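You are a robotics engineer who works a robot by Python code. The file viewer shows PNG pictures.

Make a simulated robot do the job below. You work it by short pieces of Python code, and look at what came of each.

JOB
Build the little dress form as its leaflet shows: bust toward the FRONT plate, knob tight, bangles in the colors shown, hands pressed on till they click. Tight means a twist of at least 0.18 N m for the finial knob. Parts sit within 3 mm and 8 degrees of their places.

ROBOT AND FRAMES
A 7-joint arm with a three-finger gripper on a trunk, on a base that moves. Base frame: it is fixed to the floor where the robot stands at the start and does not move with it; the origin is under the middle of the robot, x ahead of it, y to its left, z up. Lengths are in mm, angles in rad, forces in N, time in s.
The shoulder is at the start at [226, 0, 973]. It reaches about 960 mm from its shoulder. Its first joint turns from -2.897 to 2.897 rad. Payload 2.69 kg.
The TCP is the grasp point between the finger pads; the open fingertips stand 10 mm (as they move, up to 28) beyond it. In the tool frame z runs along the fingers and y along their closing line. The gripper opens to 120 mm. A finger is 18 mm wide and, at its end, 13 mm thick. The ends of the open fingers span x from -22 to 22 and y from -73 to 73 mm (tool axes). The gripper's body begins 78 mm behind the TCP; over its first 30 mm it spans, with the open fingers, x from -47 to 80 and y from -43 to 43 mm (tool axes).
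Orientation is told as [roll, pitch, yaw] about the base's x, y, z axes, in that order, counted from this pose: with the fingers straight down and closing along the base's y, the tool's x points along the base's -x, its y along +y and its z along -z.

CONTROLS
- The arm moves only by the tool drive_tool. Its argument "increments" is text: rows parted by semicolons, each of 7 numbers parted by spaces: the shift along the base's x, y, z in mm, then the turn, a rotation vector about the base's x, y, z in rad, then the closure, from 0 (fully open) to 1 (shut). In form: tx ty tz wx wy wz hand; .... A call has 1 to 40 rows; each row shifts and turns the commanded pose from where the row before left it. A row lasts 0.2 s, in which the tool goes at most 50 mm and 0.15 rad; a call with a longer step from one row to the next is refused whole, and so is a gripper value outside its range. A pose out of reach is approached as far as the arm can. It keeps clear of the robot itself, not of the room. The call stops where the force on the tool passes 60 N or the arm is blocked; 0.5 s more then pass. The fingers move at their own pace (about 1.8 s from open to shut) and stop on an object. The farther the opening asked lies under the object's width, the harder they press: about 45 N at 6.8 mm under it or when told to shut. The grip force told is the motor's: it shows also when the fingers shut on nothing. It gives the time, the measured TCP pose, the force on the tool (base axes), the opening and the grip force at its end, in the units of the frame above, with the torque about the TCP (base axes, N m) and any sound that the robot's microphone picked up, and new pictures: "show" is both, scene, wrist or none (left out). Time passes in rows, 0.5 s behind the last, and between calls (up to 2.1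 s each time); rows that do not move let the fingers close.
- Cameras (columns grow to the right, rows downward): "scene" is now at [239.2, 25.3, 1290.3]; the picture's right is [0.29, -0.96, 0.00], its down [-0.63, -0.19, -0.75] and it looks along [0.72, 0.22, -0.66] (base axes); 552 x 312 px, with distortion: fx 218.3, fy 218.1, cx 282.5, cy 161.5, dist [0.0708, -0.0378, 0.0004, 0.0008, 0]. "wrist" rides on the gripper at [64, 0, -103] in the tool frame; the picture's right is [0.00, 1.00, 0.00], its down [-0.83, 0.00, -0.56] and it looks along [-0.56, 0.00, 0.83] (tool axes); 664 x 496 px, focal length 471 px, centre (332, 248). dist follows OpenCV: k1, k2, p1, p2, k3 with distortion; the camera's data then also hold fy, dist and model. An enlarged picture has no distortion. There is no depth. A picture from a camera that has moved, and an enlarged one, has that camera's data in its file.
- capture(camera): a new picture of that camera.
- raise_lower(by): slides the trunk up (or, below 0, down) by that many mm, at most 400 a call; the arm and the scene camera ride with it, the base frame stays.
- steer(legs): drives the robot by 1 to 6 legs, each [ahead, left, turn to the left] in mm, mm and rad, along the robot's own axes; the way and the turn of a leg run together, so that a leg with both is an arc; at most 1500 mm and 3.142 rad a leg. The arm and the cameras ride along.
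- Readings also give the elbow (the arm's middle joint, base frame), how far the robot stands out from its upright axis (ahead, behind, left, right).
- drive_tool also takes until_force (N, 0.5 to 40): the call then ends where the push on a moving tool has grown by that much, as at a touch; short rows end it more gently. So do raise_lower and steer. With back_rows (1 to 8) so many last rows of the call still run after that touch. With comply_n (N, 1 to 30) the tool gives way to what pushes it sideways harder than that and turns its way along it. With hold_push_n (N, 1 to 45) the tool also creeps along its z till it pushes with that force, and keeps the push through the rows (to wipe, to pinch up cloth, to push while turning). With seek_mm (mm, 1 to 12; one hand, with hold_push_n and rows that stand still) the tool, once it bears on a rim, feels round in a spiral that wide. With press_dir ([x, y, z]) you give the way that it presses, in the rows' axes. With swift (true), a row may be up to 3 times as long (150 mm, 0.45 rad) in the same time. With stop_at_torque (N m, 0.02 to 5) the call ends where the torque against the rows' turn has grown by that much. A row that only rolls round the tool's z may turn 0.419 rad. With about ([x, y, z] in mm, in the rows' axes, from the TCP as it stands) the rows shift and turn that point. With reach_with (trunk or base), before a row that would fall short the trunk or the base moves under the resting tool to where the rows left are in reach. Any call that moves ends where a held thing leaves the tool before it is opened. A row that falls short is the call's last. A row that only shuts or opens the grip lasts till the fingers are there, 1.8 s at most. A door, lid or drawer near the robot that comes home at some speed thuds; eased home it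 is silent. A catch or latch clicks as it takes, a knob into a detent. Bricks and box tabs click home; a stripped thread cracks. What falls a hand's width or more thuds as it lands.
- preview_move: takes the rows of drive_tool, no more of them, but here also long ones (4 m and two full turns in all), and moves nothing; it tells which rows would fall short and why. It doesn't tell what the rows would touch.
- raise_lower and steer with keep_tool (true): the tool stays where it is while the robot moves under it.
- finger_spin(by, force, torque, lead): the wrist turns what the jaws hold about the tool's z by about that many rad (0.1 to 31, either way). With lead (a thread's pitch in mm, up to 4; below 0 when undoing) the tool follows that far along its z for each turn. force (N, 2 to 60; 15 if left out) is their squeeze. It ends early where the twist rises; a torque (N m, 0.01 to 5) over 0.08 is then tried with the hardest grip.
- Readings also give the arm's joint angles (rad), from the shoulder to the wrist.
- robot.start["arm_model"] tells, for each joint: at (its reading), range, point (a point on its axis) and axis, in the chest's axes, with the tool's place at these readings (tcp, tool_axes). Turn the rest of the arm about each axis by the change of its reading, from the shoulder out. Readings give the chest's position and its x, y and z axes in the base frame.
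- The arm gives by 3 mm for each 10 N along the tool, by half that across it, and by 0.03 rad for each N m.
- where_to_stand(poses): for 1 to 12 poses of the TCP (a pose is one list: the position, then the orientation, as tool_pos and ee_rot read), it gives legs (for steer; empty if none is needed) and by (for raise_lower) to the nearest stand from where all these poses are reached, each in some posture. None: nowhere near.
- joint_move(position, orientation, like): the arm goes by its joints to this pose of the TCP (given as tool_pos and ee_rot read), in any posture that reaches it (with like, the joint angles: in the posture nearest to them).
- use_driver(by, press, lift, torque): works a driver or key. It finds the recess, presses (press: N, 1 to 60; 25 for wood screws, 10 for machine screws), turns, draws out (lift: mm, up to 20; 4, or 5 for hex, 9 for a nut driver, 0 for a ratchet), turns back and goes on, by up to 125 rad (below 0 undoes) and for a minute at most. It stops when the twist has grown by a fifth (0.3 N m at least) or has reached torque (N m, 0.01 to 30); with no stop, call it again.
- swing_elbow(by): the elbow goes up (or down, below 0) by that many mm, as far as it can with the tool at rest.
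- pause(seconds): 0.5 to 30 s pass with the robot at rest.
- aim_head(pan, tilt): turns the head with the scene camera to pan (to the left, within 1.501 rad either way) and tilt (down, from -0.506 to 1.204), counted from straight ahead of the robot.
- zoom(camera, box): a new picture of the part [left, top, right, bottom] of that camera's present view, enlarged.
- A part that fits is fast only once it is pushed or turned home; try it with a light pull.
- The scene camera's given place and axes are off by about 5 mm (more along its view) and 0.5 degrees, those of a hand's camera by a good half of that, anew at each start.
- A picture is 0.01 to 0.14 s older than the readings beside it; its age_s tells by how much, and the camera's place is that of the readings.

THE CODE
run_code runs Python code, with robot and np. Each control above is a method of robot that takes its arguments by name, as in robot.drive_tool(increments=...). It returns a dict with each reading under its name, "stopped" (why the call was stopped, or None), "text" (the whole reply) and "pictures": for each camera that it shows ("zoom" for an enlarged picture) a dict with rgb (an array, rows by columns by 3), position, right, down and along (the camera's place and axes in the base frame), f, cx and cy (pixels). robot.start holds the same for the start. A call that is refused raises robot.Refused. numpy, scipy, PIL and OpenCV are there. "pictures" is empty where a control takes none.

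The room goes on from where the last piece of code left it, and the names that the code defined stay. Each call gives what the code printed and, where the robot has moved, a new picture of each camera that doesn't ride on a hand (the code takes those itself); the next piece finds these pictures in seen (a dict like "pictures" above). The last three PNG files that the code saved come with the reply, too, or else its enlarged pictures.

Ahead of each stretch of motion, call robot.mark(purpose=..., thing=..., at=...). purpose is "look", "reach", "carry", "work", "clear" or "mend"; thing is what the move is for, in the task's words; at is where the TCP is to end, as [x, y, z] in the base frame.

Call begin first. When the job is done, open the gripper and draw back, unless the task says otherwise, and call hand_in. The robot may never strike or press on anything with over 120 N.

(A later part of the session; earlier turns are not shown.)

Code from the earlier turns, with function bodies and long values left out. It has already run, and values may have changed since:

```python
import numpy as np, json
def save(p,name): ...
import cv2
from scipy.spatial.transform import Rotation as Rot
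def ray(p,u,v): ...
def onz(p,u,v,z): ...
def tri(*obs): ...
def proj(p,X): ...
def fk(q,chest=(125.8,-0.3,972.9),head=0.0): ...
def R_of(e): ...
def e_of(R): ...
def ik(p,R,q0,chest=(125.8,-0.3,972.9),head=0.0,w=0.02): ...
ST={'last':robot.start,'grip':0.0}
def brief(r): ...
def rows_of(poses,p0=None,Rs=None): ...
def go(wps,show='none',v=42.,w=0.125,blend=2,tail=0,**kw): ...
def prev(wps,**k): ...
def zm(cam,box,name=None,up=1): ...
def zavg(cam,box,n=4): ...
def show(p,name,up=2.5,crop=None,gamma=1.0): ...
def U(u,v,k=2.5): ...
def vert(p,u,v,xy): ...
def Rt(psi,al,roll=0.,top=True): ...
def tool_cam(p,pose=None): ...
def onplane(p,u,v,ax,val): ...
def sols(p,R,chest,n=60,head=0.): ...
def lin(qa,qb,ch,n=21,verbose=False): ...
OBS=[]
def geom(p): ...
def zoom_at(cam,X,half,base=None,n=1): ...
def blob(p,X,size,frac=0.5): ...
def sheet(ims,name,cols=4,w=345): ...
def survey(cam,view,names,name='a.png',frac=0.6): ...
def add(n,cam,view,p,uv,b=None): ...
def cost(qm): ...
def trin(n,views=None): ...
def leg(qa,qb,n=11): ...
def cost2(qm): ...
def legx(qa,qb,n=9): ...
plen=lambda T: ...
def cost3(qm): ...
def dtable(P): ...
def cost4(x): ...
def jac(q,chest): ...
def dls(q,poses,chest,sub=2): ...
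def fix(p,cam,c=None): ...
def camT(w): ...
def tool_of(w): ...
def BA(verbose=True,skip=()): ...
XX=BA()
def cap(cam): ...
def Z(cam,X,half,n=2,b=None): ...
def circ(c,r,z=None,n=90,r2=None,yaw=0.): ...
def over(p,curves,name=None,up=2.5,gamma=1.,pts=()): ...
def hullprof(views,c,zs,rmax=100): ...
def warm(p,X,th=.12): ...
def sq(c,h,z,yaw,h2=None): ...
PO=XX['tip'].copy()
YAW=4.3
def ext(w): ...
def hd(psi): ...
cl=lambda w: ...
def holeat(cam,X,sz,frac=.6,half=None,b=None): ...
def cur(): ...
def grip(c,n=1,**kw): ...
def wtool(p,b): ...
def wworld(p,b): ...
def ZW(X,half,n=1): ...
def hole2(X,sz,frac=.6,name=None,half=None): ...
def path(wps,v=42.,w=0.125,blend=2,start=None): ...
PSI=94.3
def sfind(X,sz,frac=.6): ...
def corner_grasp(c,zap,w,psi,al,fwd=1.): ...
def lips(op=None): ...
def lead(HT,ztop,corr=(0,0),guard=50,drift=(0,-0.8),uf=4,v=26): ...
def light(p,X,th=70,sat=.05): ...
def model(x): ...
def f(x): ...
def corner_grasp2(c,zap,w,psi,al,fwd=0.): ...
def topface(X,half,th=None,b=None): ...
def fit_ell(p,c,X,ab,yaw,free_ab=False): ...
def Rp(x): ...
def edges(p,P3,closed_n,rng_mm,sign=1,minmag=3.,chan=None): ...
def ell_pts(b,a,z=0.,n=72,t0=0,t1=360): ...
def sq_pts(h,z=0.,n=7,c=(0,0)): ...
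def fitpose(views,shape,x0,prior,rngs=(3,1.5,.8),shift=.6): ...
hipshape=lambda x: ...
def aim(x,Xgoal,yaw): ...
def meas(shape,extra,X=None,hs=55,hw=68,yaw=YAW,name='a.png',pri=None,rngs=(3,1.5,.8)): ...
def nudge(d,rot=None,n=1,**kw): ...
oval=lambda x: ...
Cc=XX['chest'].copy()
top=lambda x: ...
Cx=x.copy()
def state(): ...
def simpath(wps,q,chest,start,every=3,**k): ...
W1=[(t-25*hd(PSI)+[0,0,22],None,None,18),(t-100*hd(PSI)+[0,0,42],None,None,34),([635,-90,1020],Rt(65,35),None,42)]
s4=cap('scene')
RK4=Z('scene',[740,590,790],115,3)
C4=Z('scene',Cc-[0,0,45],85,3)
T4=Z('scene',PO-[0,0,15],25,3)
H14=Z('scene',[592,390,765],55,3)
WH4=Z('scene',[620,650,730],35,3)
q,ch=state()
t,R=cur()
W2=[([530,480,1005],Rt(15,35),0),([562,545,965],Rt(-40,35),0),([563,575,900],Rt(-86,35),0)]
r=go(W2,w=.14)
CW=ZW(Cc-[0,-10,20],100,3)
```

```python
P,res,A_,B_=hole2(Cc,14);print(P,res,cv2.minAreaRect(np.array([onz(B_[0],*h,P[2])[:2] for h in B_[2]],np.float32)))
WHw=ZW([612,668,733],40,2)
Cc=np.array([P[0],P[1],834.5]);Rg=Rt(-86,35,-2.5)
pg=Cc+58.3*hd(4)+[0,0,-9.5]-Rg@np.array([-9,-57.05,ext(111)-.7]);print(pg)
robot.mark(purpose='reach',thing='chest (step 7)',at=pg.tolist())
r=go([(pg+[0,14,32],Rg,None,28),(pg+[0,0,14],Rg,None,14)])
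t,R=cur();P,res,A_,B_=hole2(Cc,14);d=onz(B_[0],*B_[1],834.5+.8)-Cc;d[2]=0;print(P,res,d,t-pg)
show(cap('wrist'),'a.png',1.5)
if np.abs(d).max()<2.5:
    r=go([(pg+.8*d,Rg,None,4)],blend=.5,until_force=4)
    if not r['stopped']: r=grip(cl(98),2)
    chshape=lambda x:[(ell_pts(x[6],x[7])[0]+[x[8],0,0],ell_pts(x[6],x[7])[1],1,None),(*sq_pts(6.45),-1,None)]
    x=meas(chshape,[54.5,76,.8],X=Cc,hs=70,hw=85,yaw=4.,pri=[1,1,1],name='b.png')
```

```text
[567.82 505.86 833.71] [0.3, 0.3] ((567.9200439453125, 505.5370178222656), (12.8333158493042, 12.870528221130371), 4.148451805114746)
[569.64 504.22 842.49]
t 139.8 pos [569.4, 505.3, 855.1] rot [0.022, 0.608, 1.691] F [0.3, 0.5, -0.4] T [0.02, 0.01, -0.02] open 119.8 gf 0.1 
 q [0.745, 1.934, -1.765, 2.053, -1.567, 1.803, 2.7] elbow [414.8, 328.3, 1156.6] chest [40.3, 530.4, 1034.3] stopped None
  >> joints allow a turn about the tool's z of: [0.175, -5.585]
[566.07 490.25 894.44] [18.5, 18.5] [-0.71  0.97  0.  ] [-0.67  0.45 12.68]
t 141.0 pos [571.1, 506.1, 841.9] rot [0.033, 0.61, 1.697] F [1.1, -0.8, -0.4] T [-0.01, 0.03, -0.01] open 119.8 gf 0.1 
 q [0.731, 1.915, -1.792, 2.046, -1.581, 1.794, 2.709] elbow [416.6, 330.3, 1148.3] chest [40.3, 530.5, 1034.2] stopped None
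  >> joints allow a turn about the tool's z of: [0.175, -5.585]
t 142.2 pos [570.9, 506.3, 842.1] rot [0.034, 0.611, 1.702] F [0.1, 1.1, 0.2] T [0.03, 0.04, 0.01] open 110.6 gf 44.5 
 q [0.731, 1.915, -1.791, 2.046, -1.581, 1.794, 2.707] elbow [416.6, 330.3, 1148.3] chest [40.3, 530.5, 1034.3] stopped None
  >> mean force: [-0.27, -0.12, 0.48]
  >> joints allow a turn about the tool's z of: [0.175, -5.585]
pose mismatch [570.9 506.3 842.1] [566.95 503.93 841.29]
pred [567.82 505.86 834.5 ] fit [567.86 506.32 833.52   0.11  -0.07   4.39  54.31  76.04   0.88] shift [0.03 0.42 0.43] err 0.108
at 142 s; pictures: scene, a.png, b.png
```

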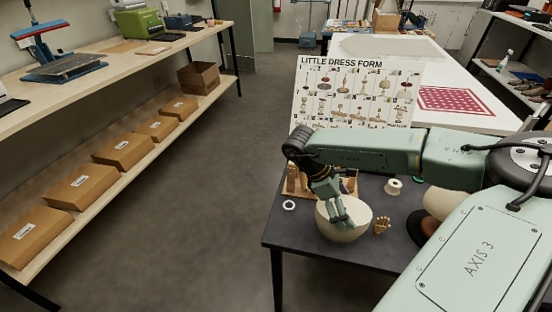

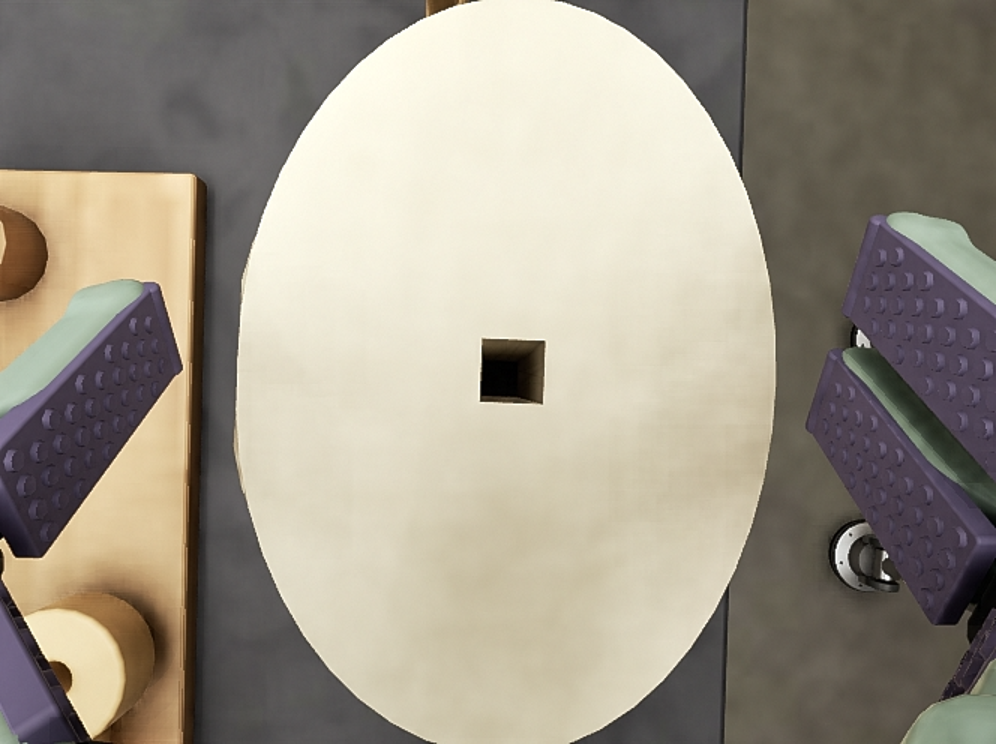

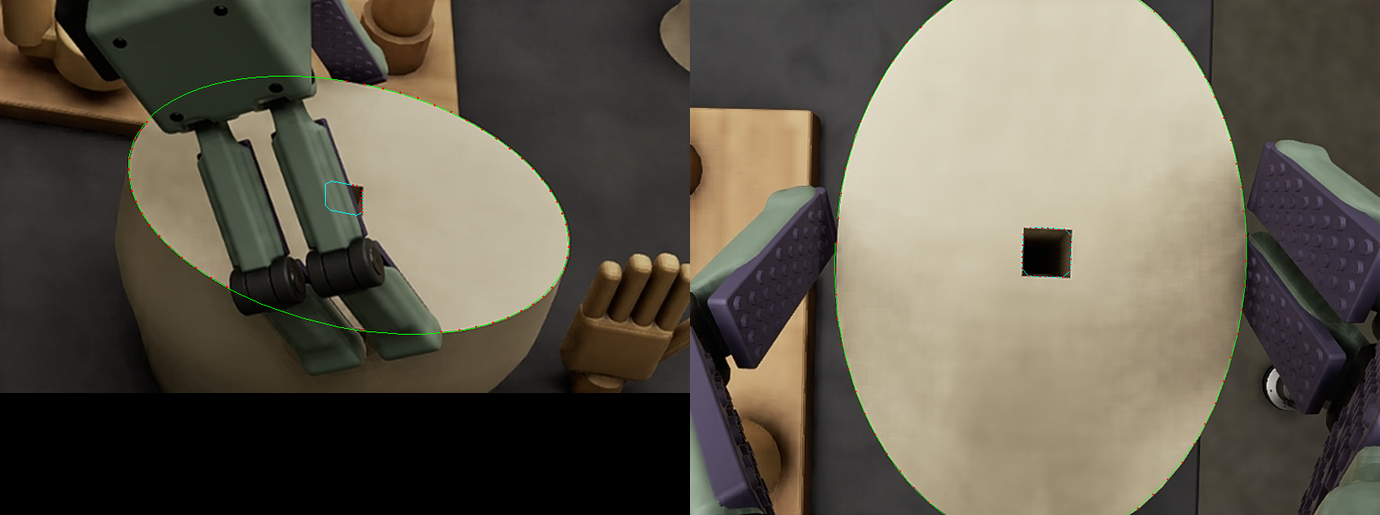

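```python
LOG=[]
def cur():
    l=ST['last']
    if ST.get('pt')!=l['time']:
        w=robot.capture(camera='wrist')['pictures']['wrist'];t2,R2=tool_of(w)
        t1,R1=np.array(l['tool_pos'],float),R_of(l['ee_rot']);LOG.append((t1,R1,t2,R2))
        k=.25 if np.linalg.norm(t1-t2)<2.5 else 0.
        ST['pose']=((1-k)*t1+k*t2,Rot.from_matrix([R1,R2]).mean([.6,.4]).as_matrix());ST['pt']=l['time']
    return ST['pose'][0].copy(),ST['pose'][1].copy()
t,R=cur();HT=R.T@(x[:3]-t);CAB=x[6:9].copy()
robot.mark(purpose='carry',thing='chest (step 7)',at=[648,219,1079])
r=go([(t+[0,0,25],None,None,8)],tail=2)
x=meas(chshape,CAB,hs=70,hw=85,yaw=4.3)
t,R=cur();print(R.T@(x[:3]-t),HT)
```

```text
t 143.9 pos [571.4, 506.7, 867.5] rot [0.037, 0.612, 1.698] F [0.2, -0.8, -3.6] T [-0.01, 0.0, -0.01] open 110.6 gf 45.1 
 q [0.745, 1.951, -1.744, 2.04, -1.538, 1.817, 2.683] elbow [411.6, 330.0, 1166.2] chest [40.5, 530.5, 1034.2] stopped None
  >> mean force: [0.2, 0.17, -2.63]
  >> joints allow a turn about the tool's z of: [0.349, -5.585]
pred [569.55 507.43 859.16] fit [569.52 506.9  858.16  -0.08  -0.1    4.21  54.31  76.04   0.88] shift [0.05 1.   1.44] err 0.103
[-5.72  1.58  7.45] [-5.58  1.52  6.33]
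at 144 s; pictures: scene, a.png
```

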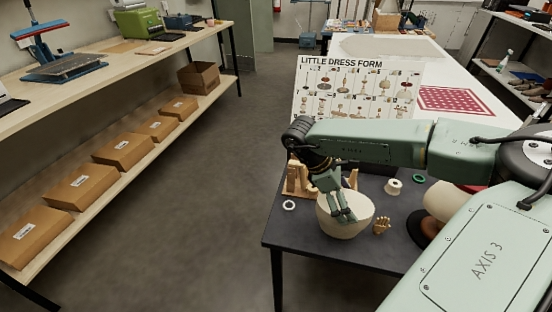

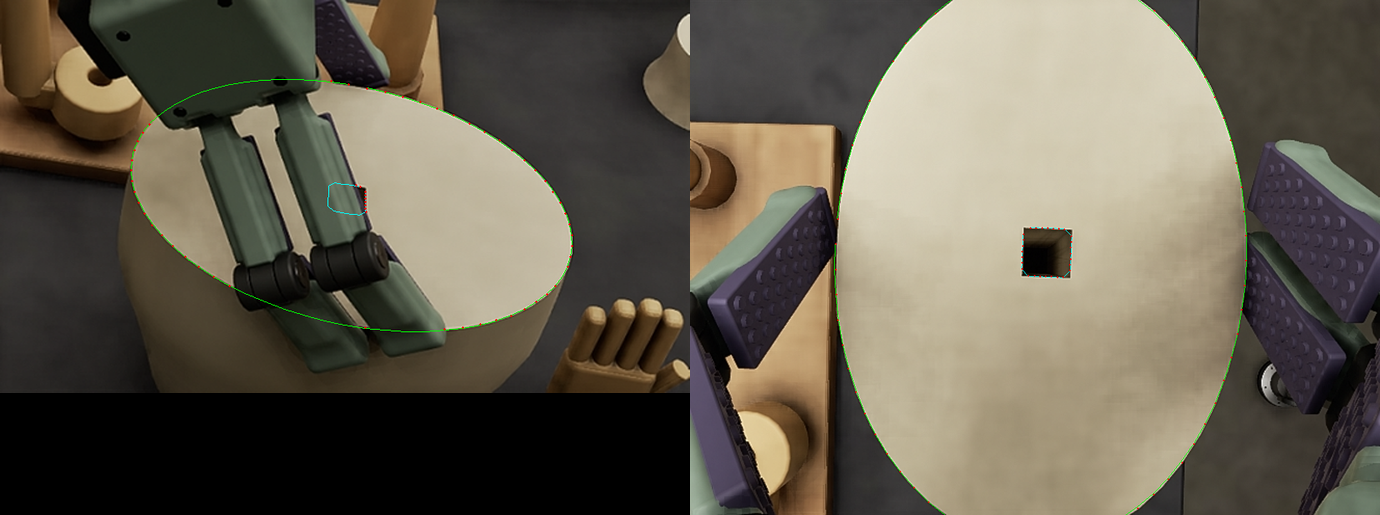

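```python
t,R=cur();HT=R.T@(x[:3]-t);q,ch=state()
tg,Rn=aim(x,[PO[0],PO[1],1157+16+114.5],YAW-180)
mv=np.array([150,-460,0.])
def Rz(a): return Rot.from_euler('z',a,degrees=True).as_matrix()
W4=[(t+[-8,8,70],Rz(8)@R,None,26),([555,575,1080],Rz(70)@R,None),([530,630,1200],Rz(130)@R,None),(tg-mv,Rn,None)]
q4,e4=simpath(W4,q,ch,(t,R,0),every=6,w=.13);prev(W4,w=.13)
r=go(W4,w=.13,blend=3)
if not r['stopped'] and abs(r['tool_pos'][2]-tg[2])<4:
    h=r['robot x, y, heading'][2];m=Rz(-np.degrees(h))@(tg-cur()[0])
    r=brief(robot.steer(legs=[[float(m[0]),float(m[1]),0]]));print(r['robot x, y, heading'])
    x=meas(chshape,CAB,hs=70,hw=85,yaw=184.3)
    over(Z('scene',x[:3]-[0,0,75],105),[circ(x,43,x[2]-114.5,r2=58,yaw=x[5]),sq(PO,6,1100,YAW)],'b.png')
    over(ZW(x[:3],12,2),[sq(x,6.45,x[2],x[5]),sq(x,6.45,x[2]-114.5,x[5]),circ(PO,3.1)],'c.png',1.5,gamma=.7)
```

```text
0 [ 0.75  1.96 -1.73  2.05 -1.53  1.82  2.67] 0.1 tcp [571. 508. 875.] elb [ 410.  329. 1167.] wr [ 560.  643. 1067.]
6 [ 0.9   2.1  -1.36  2.2  -1.51  1.81  2.18] 0.1 tcp [560. 538. 993.] elb [ 358.  310. 1221.] wr [ 481.  648. 1185.]
12 [ 1.05  1.98 -0.95  2.22 -1.48  1.71  1.4 ] 0.1 tcp [ 552.  581. 1093.] elb [ 325.  266. 1197.] wr [ 419.  604. 1285.]
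18 [ 0.96  1.84 -0.69  2.02 -1.27  1.7   0.61] 0.0 tcp [ 534.  622. 1182.] elb [ 355.  265. 1155.] wr [ 422.  545. 1374.]
24 [ 0.68  1.86 -0.57  1.62 -1.01  1.87 -0.05] 0.0 tcp [ 508.  663. 1268.] elb [ 415.  334. 1165.] wr [ 482.  531. 1461.]
27 [ 0.56  1.9  -0.56  1.45 -0.94  1.96 -0.24] 0.1 tcp [ 498.  677. 1297.] elb [ 430.  371. 1181.] wr [ 507.  543. 1490.]
28 every row is in reach
t 150.2 pos [497.0, 677.3, 1297.0] rot [0.041, 0.604, -1.44] F [0.5, -0.4, -2.6] T [0.06, -0.03, -0.01] open 110.6 gf 44.4 
 q [0.644, 1.953, -0.627, 1.464, -0.862, 1.895, -0.295] elbow [412.2, 355.6, 1197.3] chest [40.7, 530.7, 1036.8] stopped None
  >> joints allow a turn about the tool's z of: [3.491, -2.793]
t 154.3 pos [645.8, 220.5, 1297.8] rot [0.041, 0.604, -1.44] F [-0.2, 0.6, -2.4] T [-0.03, -0.04, -0.01] open 110.6 gf 45.3 
 q [0.644, 1.955, -0.627, 1.463, -0.864, 1.895, -0.293] elbow [559.7, -102.5, 1197.7] chest [189.1, 73.1, 1036.0] stopped None
[62.1, 69.6, 0.003]
pred [ 647.94  219.82 1288.37] fit [ 649.22  218.26 1288.91   -0.35   -0.44  184.22   54.31   76.04    0.88] shift [-1.39  0.5   0.85] err 0.088
at 154 s; pictures: scene, a.png, b.png, c.png
```

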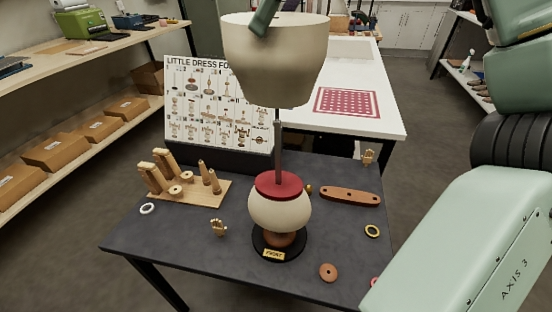

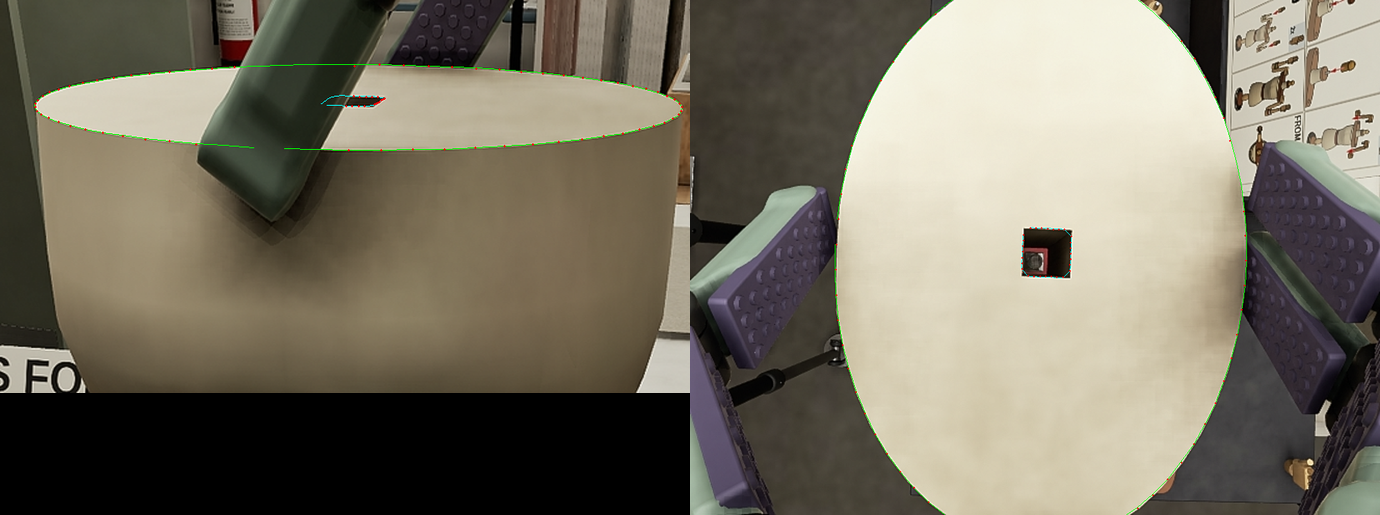

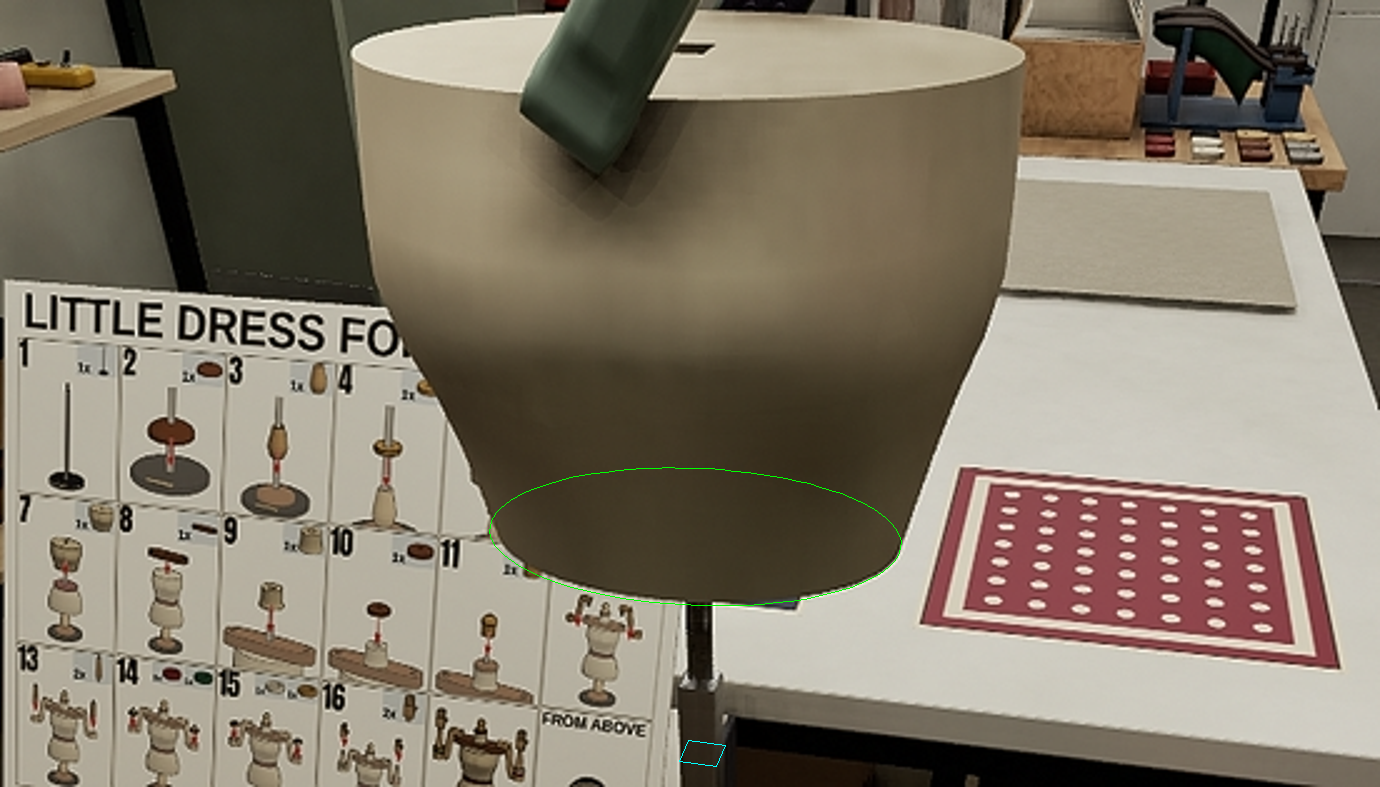

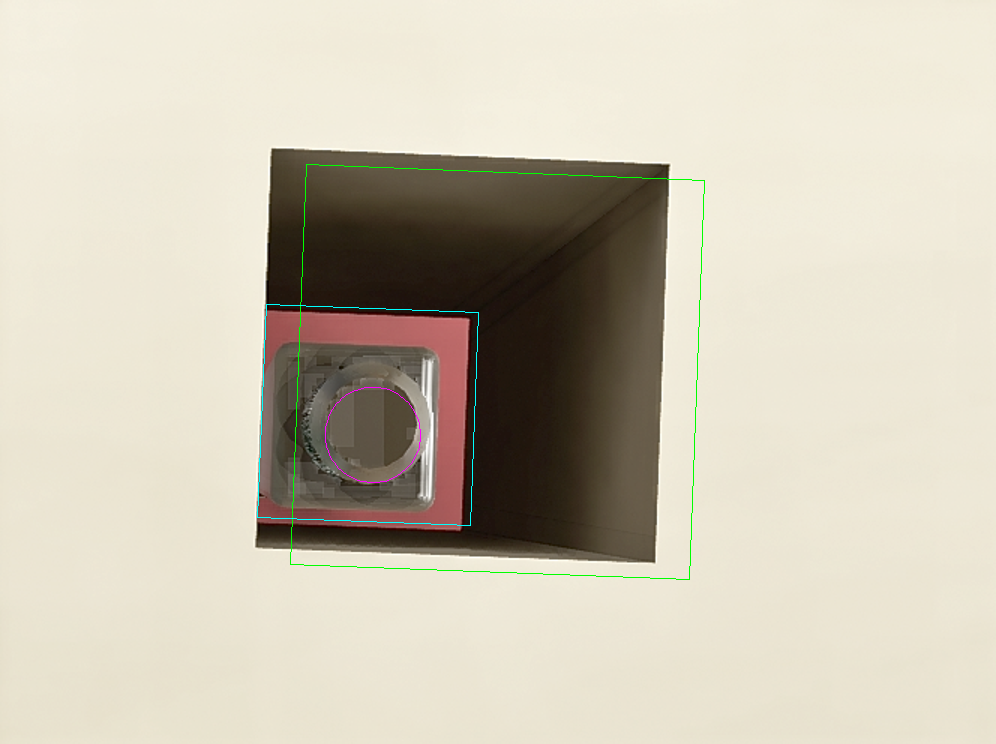

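```python
t,R=cur();HT=R.T@(x[:3]-t)
tg,Rn=aim(x,[PO[0],PO[1],1126.5+2.5+114.5],YAW+180)
r=go([(tg+[0,0,34],Rn,None,5),(tg,Rn,None,5)],blend=1,until_force=4)
x=meas(chshape,CAB,hs=70,hw=85,yaw=184.3,name=None)
bot=x[:3]-114.5*Rp(x)[:,2];print('bottom',bot)
over(ZW(x[:3],12,2),[sq(x,6.45,x[2],x[5]),sq(bot,6.45,bot[2],x[5]),circ(PO,3.1),sq(PO,6,1126.5,YAW)],'c.png',1.5,gamma=.6)
```

```text
t 156.9 pos [646.5, 218.4, 1251.7] rot [0.028, 0.613, -1.449] F [0.6, 0.0, -2.6] T [0.03, -0.03, 0.01] open 110.6 gf 44.5 
 q [0.682, 1.85, -0.648, 1.613, -0.881, 1.834, -0.274] elbow [565.8, -122.5, 1162.7] chest [189.3, 72.7, 1036.0] stopped None
  >> joints allow a turn about the tool's z of: [3.491, -2.793]
pred [ 649.85  216.6  1242.83] fit [ 650.18  217.12 1243.35    0.02    0.11  184.21   54.31   76.04    0.89] shift [-1.75  0.01  0.35] err 0.087
bottom [ 649.96  217.15 1128.85]
at 157 s; pictures: scene, c.png
```

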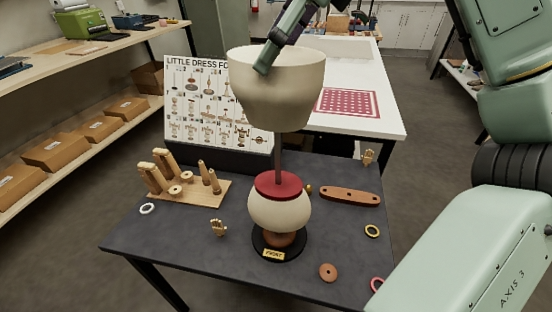

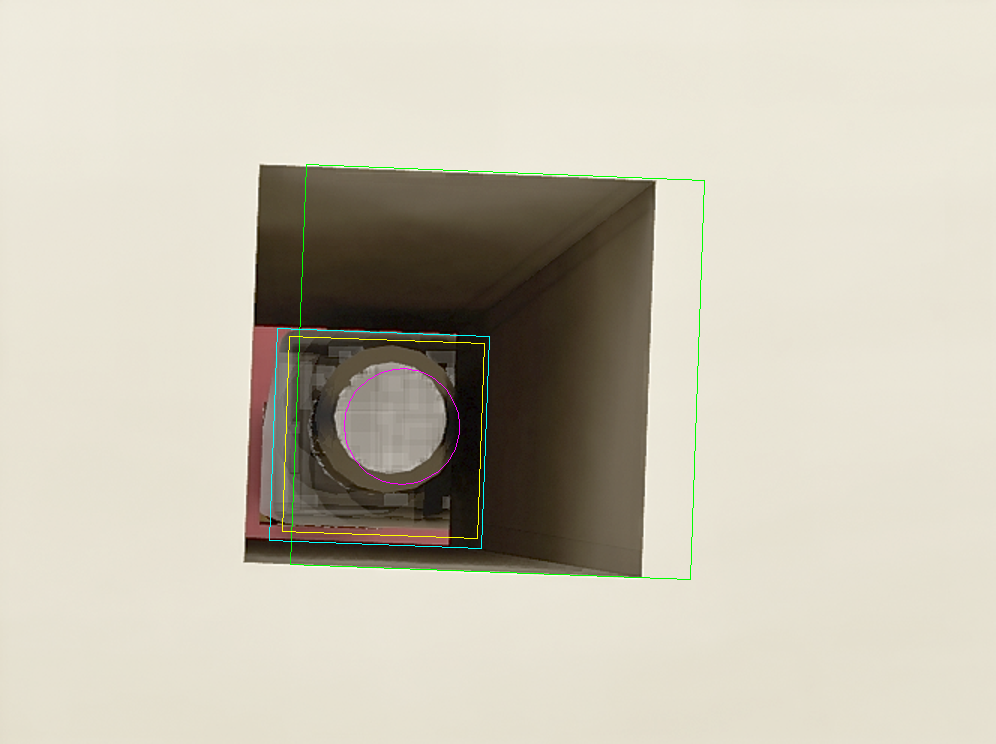

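```python
t,R=cur();HT=R.T@(x[:3]-t+[-1,0,0]);d=np.array([1.35,0.4,0])
r=go([(t+d+[0,0,-.7],None,None,1.2),(t+d+[0,0,-6],None,None,2),(t+d+[0,0,-45],None,None,5)],blend=.3,until_force=6,tail=2)
t,R=cur();X=t+R@HT;print(X)
over(ZW(X,12,2),[],'c.png',1.5,gamma=.6)
```

```text
t 160.1 pos [648.4, 218.3, 1207.2] rot [0.033, 0.611, -1.448] F [-1.2, 0.6, -2.3] T [0.07, 0.04, 0.01] open 110.6 gf 45.3 
 q [0.759, 1.789, -0.721, 1.745, -0.881, 1.74, -0.305] elbow [556.9, -147.6, 1142.9] chest [189.2, 72.2, 1035.6] stopped None
  >> mean force: [-0.97, 0.74, -2.53]
  >> joints allow a turn about the tool's z of: [3.665, -2.793]
[ 651.11  217.03 1198.76]
at 160 s; pictures: scene, c.png
```

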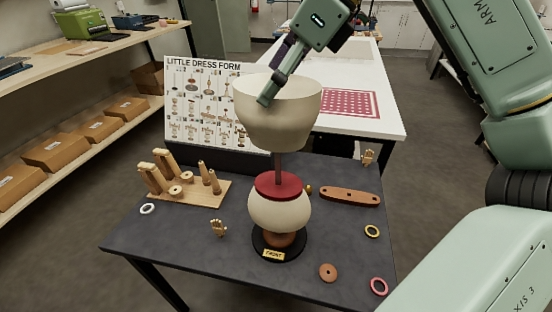

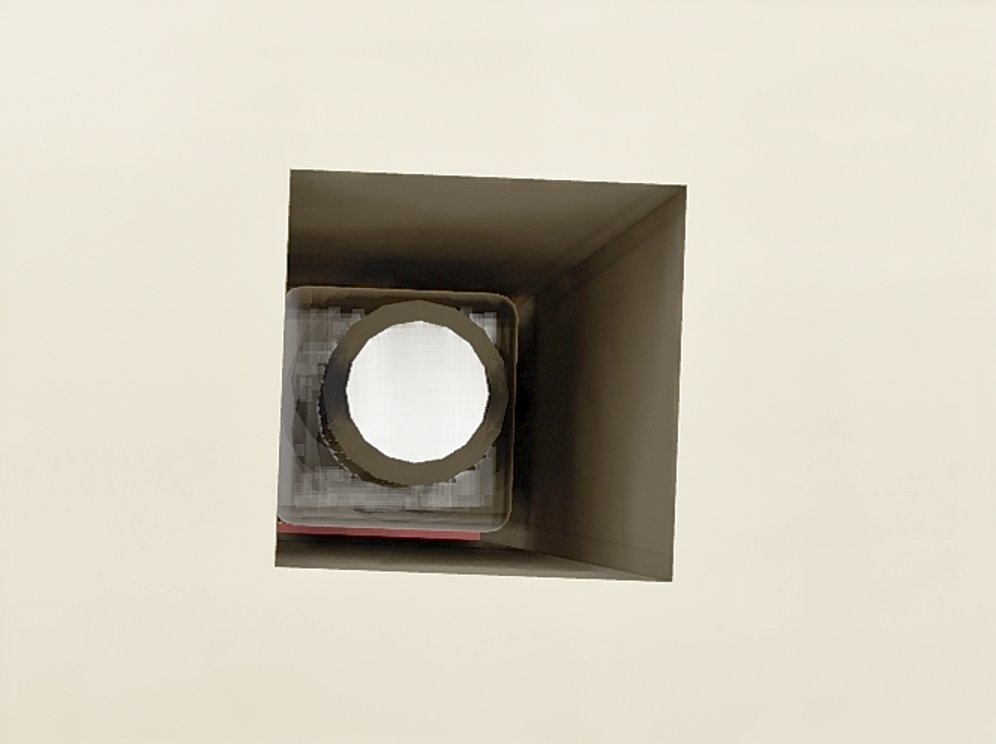

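```python
r=lead(HT,1070.5,guard=0,drift=(-.2,0.1),v=18,uf=5)
x=meas(chshape,CAB,hs=70,hw=85,yaw=184.3)
over(Z('scene',[PO[0],PO[1],1040],130),[circ(PO,43.7,956,r2=59,yaw=YAW)],'b.png',2)
```

```text
t 162.4 pos [647.9, 218.8, 1085.2] rot [0.032, 0.611, -1.443] F [0.0, 2.8, -1.1] T [0.04, -0.03, 0.01] open 110.6 gf 45.4 
 q [0.848, 1.559, -0.857, 2.028, -1.023, 1.62, -0.321] elbow [546.9, -181.6, 1054.8] chest [189.2, 72.3, 1035.6] stopped None
  >> joints allow a turn about the tool's z of: [2.793, -2.793]
t 164.0 pos [648.1, 219.3, 1079.4] rot [0.032, 0.609, -1.448] F [-1.3, -0.3, -2.2] T [0.0, 0.02, -0.03] open 110.6 gf 45.2 
 q [0.852, 1.548, -0.869, 2.04, -1.035, 1.614, -0.323] elbow [549.3, -181.1, 1050.0] chest [189.2, 72.1, 1035.5] stopped stopped in row 5: the force on the tool changed by as much as was asked; the commanded pose now lies on the row's line, as far along as the tool got
  >> joints allow a turn about the tool's z of: [2.793, -2.793]
  >> stopped in row 5: the force on the tool changed by as much as was asked; the commanded pose now lies on the row's line, as far along as the tool got
top at [ 650.81  218.02 1071.28]
pred [ 650.81  218.02 1071.28] fit [ 650.97  217.32 1070.77    0.1     0.03  184.33   54.31   76.04    0.88] shift [-0.91  0.48  0.82] err 0.105
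at 164 s; pictures: scene, a.png, b.png
```

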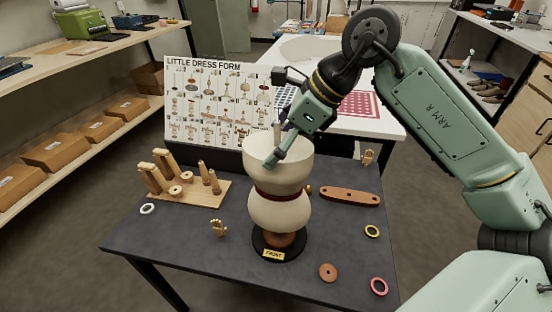

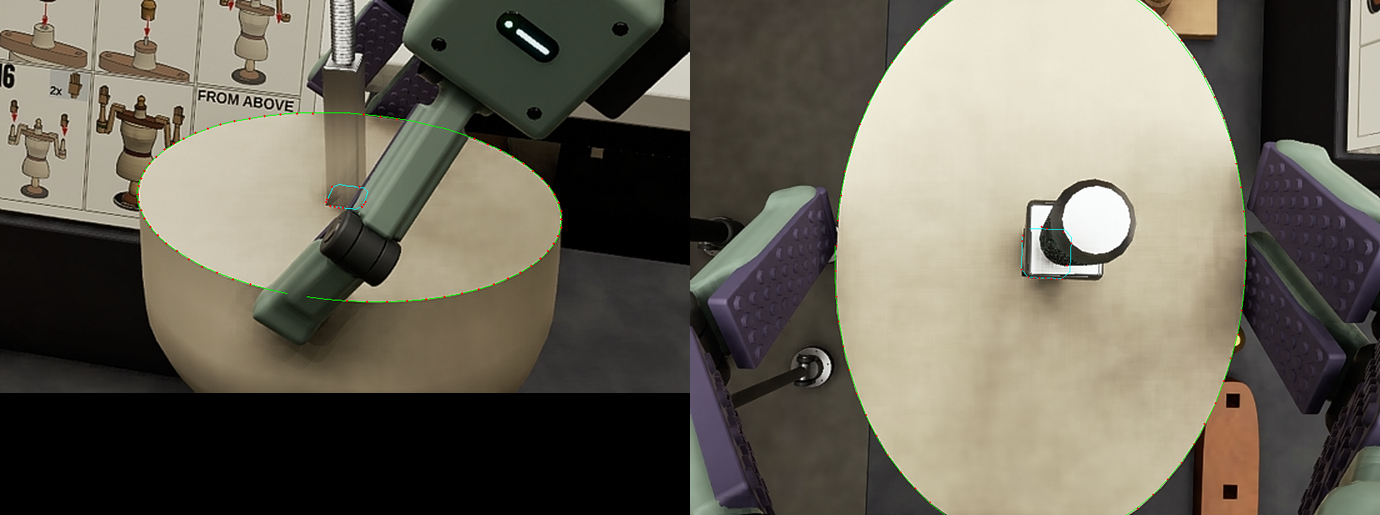

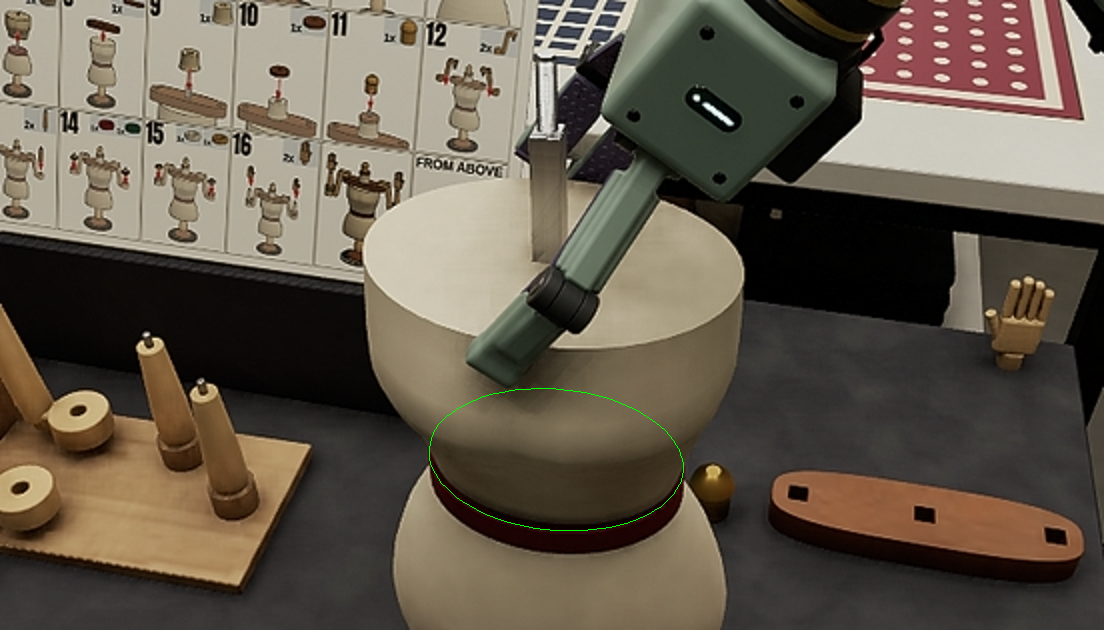

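```python
B,_,_=sfind(XX['barC'],14,.45);print(B,XX['barC'])
t,R=cur()
robot.mark(purpose='clear',thing='chest (step 7)',at=(t-90*hd(PSI)+[0,0,45]).tolist())
r=grip(0.)
Rb=Rt(94.2,20);pg=np.array([B[0],B[1],754.5])-7.4*hd(94.2)+.7*Rb[:,1]
robot.mark(purpose='reach',thing='shoulder bar (step 8)',at=pg.tolist())
wp=[(t-14*hd(PSI)+[0,0,26],None,None,16),(t-95*hd(PSI)+[8,0,45],None,None,32),([790,60,1040],Rt(94,28),None,42),(pg+[-10,0,110],Rb,cl(80),44),(pg+[0,0,30],Rb,None,26)]
prev(wp);r=go(wp)
bars=lambda x:[(*sq_pts(6.75,c=(0,k)),-1,None) for k in(-85,0,85)]
x=meas(bars,[],X=XX['barC'],hs=75,hw=100,yaw=4.2)
show(cap('wrist'),'b.png',1.5)
```

```text
[861.82  26.26 742.3 ] [861.89  26.27 742.3 ]
t 165.1 pos [648.2, 219.3, 1079.4] rot [0.032, 0.609, -1.448] F [-0.3, 0.8, 0.5] T [0.02, 0.01, -0.01] open 120.0 gf 0.1 
 q [0.852, 1.548, -0.869, 2.04, -1.035, 1.614, -0.323] elbow [549.3, -181.1, 1050.0] chest [189.1, 72.1, 1035.6] stopped None
  >> mean force: [-0.04, 0.01, -0.01]
  >> joints allow a turn about the tool's z of: [2.793, -2.793]
18 every row is in reach
t 169.2 pos [861.3, 18.9, 785.4] rot [0.003, 0.354, -1.492] F [0.2, -0.5, 0.4] T [0.01, 0.0, -0.01] open 79.9 gf 0.1 
 q [0.929, 1.388, -1.431, 1.405, -1.449, 1.539, -1.18] elbow [532.9, -187.4, 978.1] chest [189.7, 70.9, 1036.0] stopped None
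  >> joints allow a turn about the tool's z of: [4.189, -1.745]
pred [861.89  26.27 742.3 ] fit [862.25  26.46 741.92   0.04   0.9    4.29] shift [-2.48  0.66  2.17] err 0.059
at 169 s; pictures: scene, a.png, b.png
```

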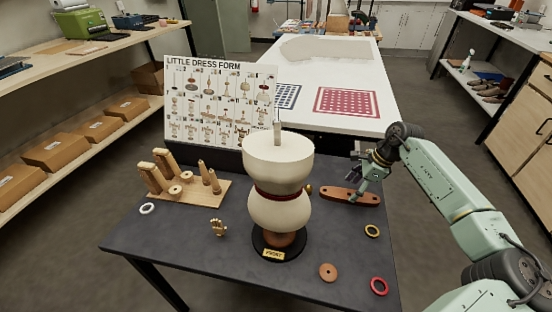

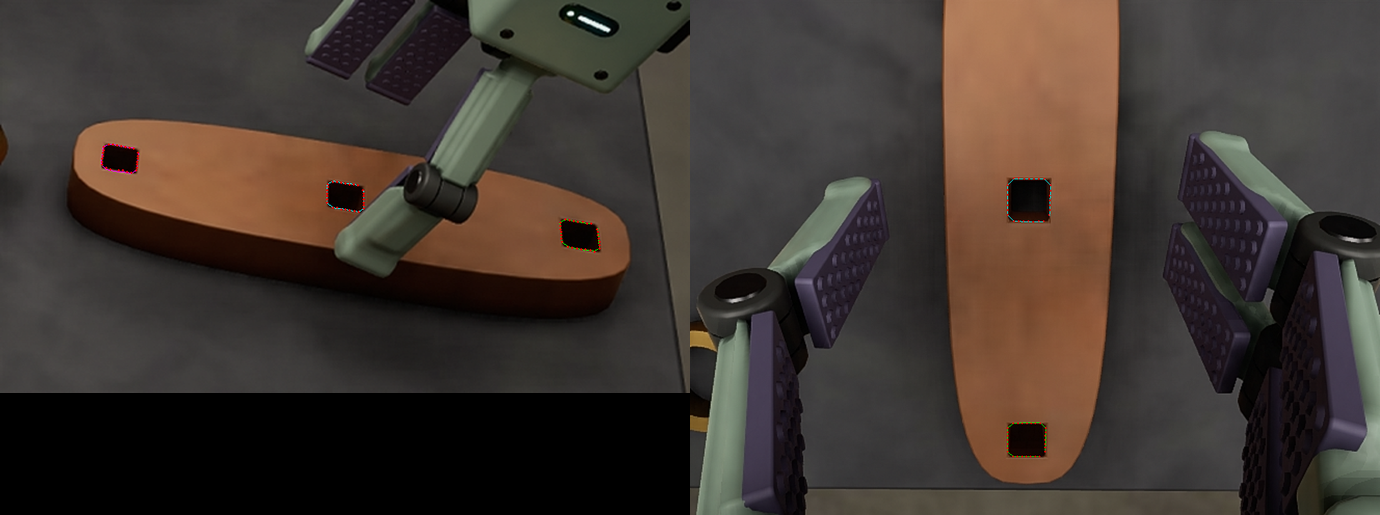

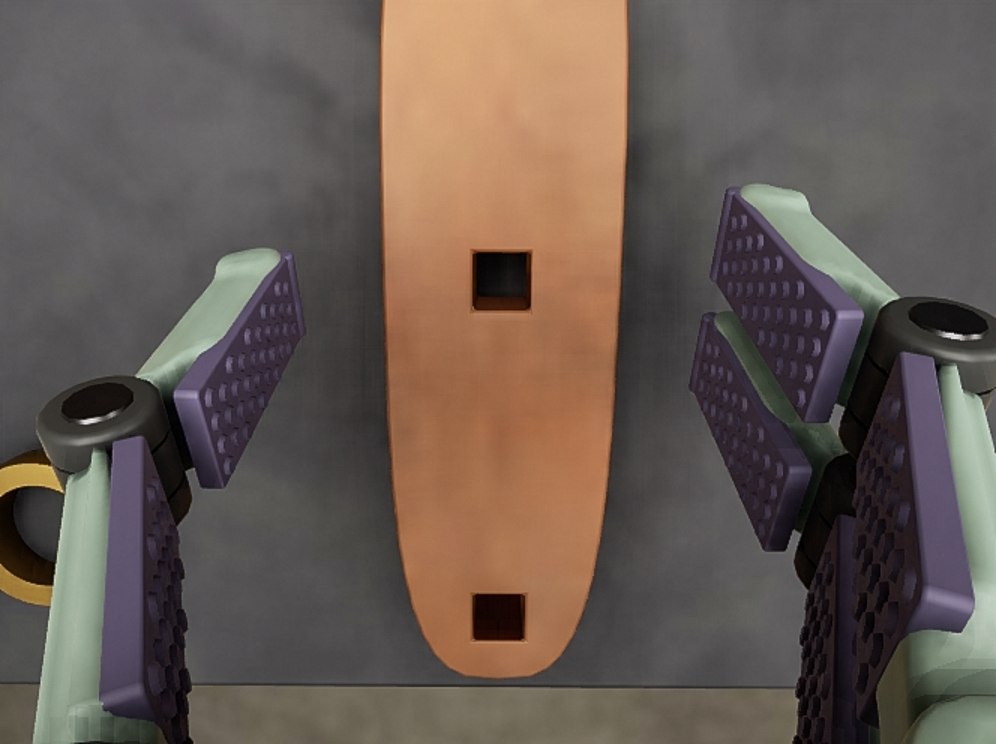

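```python
tg=pg+[-2.0,0.5,1.8]
r=go([(tg+[0,0,8],Rb,None,14),(tg,Rb,None,5)],blend=1,until_force=5)
if not r['stopped']: r=grip(cl(47),2)
x=meas(bars,[],X=XX['barC'],hs=75,hw=100,yaw=4.2)
t,R=cur();HT=R.T@(x[:3]-t)
if 52<r['opening']<58 and abs(x[3])<1:
    x0=x.copy();x0[3:5]=0
    tg,Rn=aim(x0,[PO[0],PO[1],1157+7+22.3],YAW)
    wp=[(t+[0,0,25],None,None,14),(t+[-20,0,150],None,None,40),(tg+[100,-110,-25],Rn,None,42),(tg+[35,-45,12],Rn,None,32),(tg+[8,-10,8],Rn,None,22),(tg,Rn,None,12)]
    prev(wp)
    robot.mark(purpose='carry',thing='shoulder bar (step 8)',at=(tg-[0,0,94]).tolist())
    r=go(wp,blend=2.5)
    x=meas(bars,[],hs=75,hw=100,yaw=4.3,name='b.png')
    over(ZW(x[:3],16,2),[sq(x,6.75,x[2],x[5]),sq(x,6.75,x[2]-22.3,x[5]),circ(PO,3.1),sq(PO,6,1126.5,YAW)],'c.png',1.5,gamma=.7)
```

```text
t 170.9 pos [861.7, 17.8, 756.1] rot [-0.004, 0.353, -1.501] F [0.0, -0.2, 0.5] T [0.01, 0.02, 0.0] open 79.9 gf 0.0 
 q [0.929, 1.354, -1.464, 1.393, -1.477, 1.506, -1.194] elbow [529.4, -186.9, 960.5] chest [189.7, 70.9, 1036.0] stopped None
  >> joints allow a turn about the tool's z of: [4.189, -1.745]
t 172.2 pos [861.8, 17.8, 756.1] rot [-0.004, 0.351, -1.501] F [0.7, -1.0, 0.4] T [0.0, 0.02, 0.02] open 54.1 gf 44.0 
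 q [0.929, 1.354, -1.464, 1.393, -1.477, 1.506, -1.194] elbow [529.4, -186.9, 960.5] chest [189.7, 70.9, 1036.0] stopped None
  >> mean force: [0.04, 0.04, 0.25]
  >> joints allow a turn about the tool's z of: [4.189, -1.745]
pred [861.89  26.27 742.3 ] fit [861.85  26.43 741.83   0.02   0.67   4.26] shift [-1.15  0.11  1.67] err 0.063
21 every row is in reach
t 176.7 pos [649.1, 209.2, 1201.2] rot [-0.004, 0.351, -1.501] F [0.7, 0.2, -0.2] T [0.0, 0.01, 0.02] open 54.1 gf 43.7 
 q [0.852, 2.058, -0.906, 1.677, -0.766, 1.768, -0.408] elbow [511.0, -138.7, 1228.3] chest [190.0, 71.6, 1038.5] stopped None
  >> joints allow a turn about the tool's z of: [3.491, -2.793]
pred [ 648.7   217.93 1186.75] fit [ 649.59  218.08 1187.02   -0.08    1.37    4.27] shift [-2.11  0.32  1.85] err 0.07
at 177 s; pictures: scene, a.png, b.png, c.png
```

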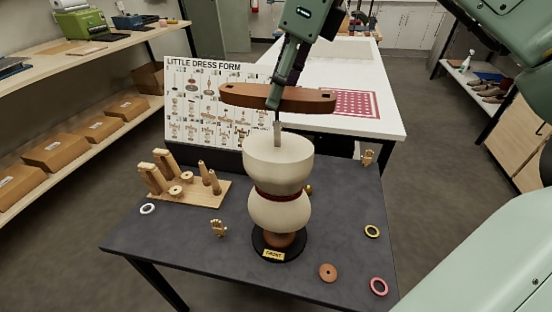

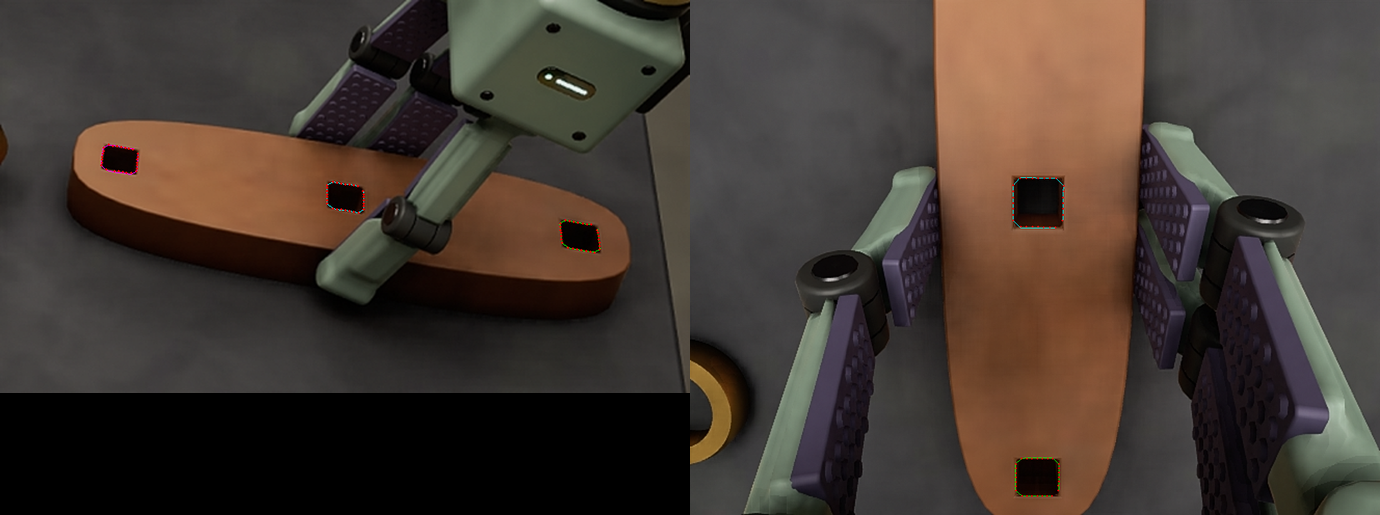

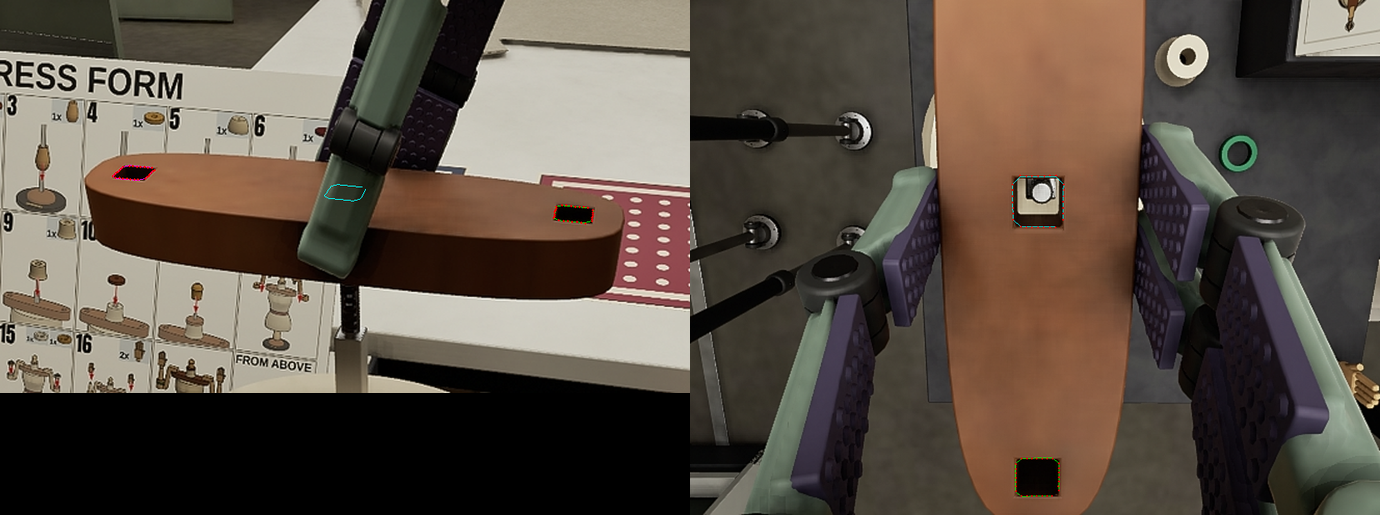

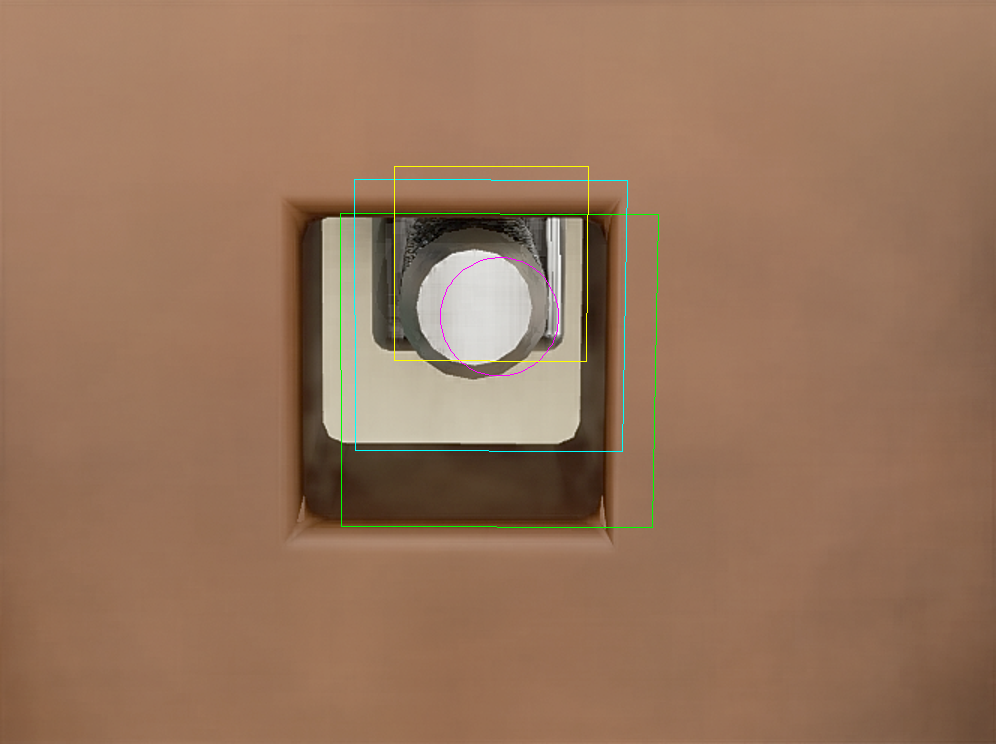

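```python
t,R=cur();HT=R.T@(x[:3]-t);d=np.array([1.2,-0.35,0])
r=go([(t+d+[0,0,-3],None,None,3),(t+d+[0,0,-35.5],None,None,5)],blend=1,until_force=4)
x=meas(bars,[],hs=75,hw=100,yaw=4.3,name=None)
over(ZW(x[:3],16,2),[sq(x,6.45,x[2],x[5]),sq(x,6.45,x[2]-22.3,x[5]),circ(PO,3.1),sq(PO,6,1126.5,YAW)],'c.png',1.5,gamma=.55)
```

```text
t 179.0 pos [651.7, 209.3, 1165.1] rot [-0.004, 0.351, -1.501] F [-0.3, 0.4, -1.0] T [-0.02, 0.0, 0.02] open 54.1 gf 43.8 
 q [0.874, 2.0, -0.935, 1.775, -0.803, 1.712, -0.401] elbow [515.9, -150.5, 1208.6] chest [189.9, 71.7, 1038.5] stopped None
  >> joints allow a turn about the tool's z of: [3.491, -2.793]
pred [ 652.6   217.92 1150.6 ] fit [ 650.8   217.06 1150.83   -0.08    0.79    4.3 ] shift [-0.16  0.02  0.06] err 0.062
at 179 s; pictures: scene, c.png
```

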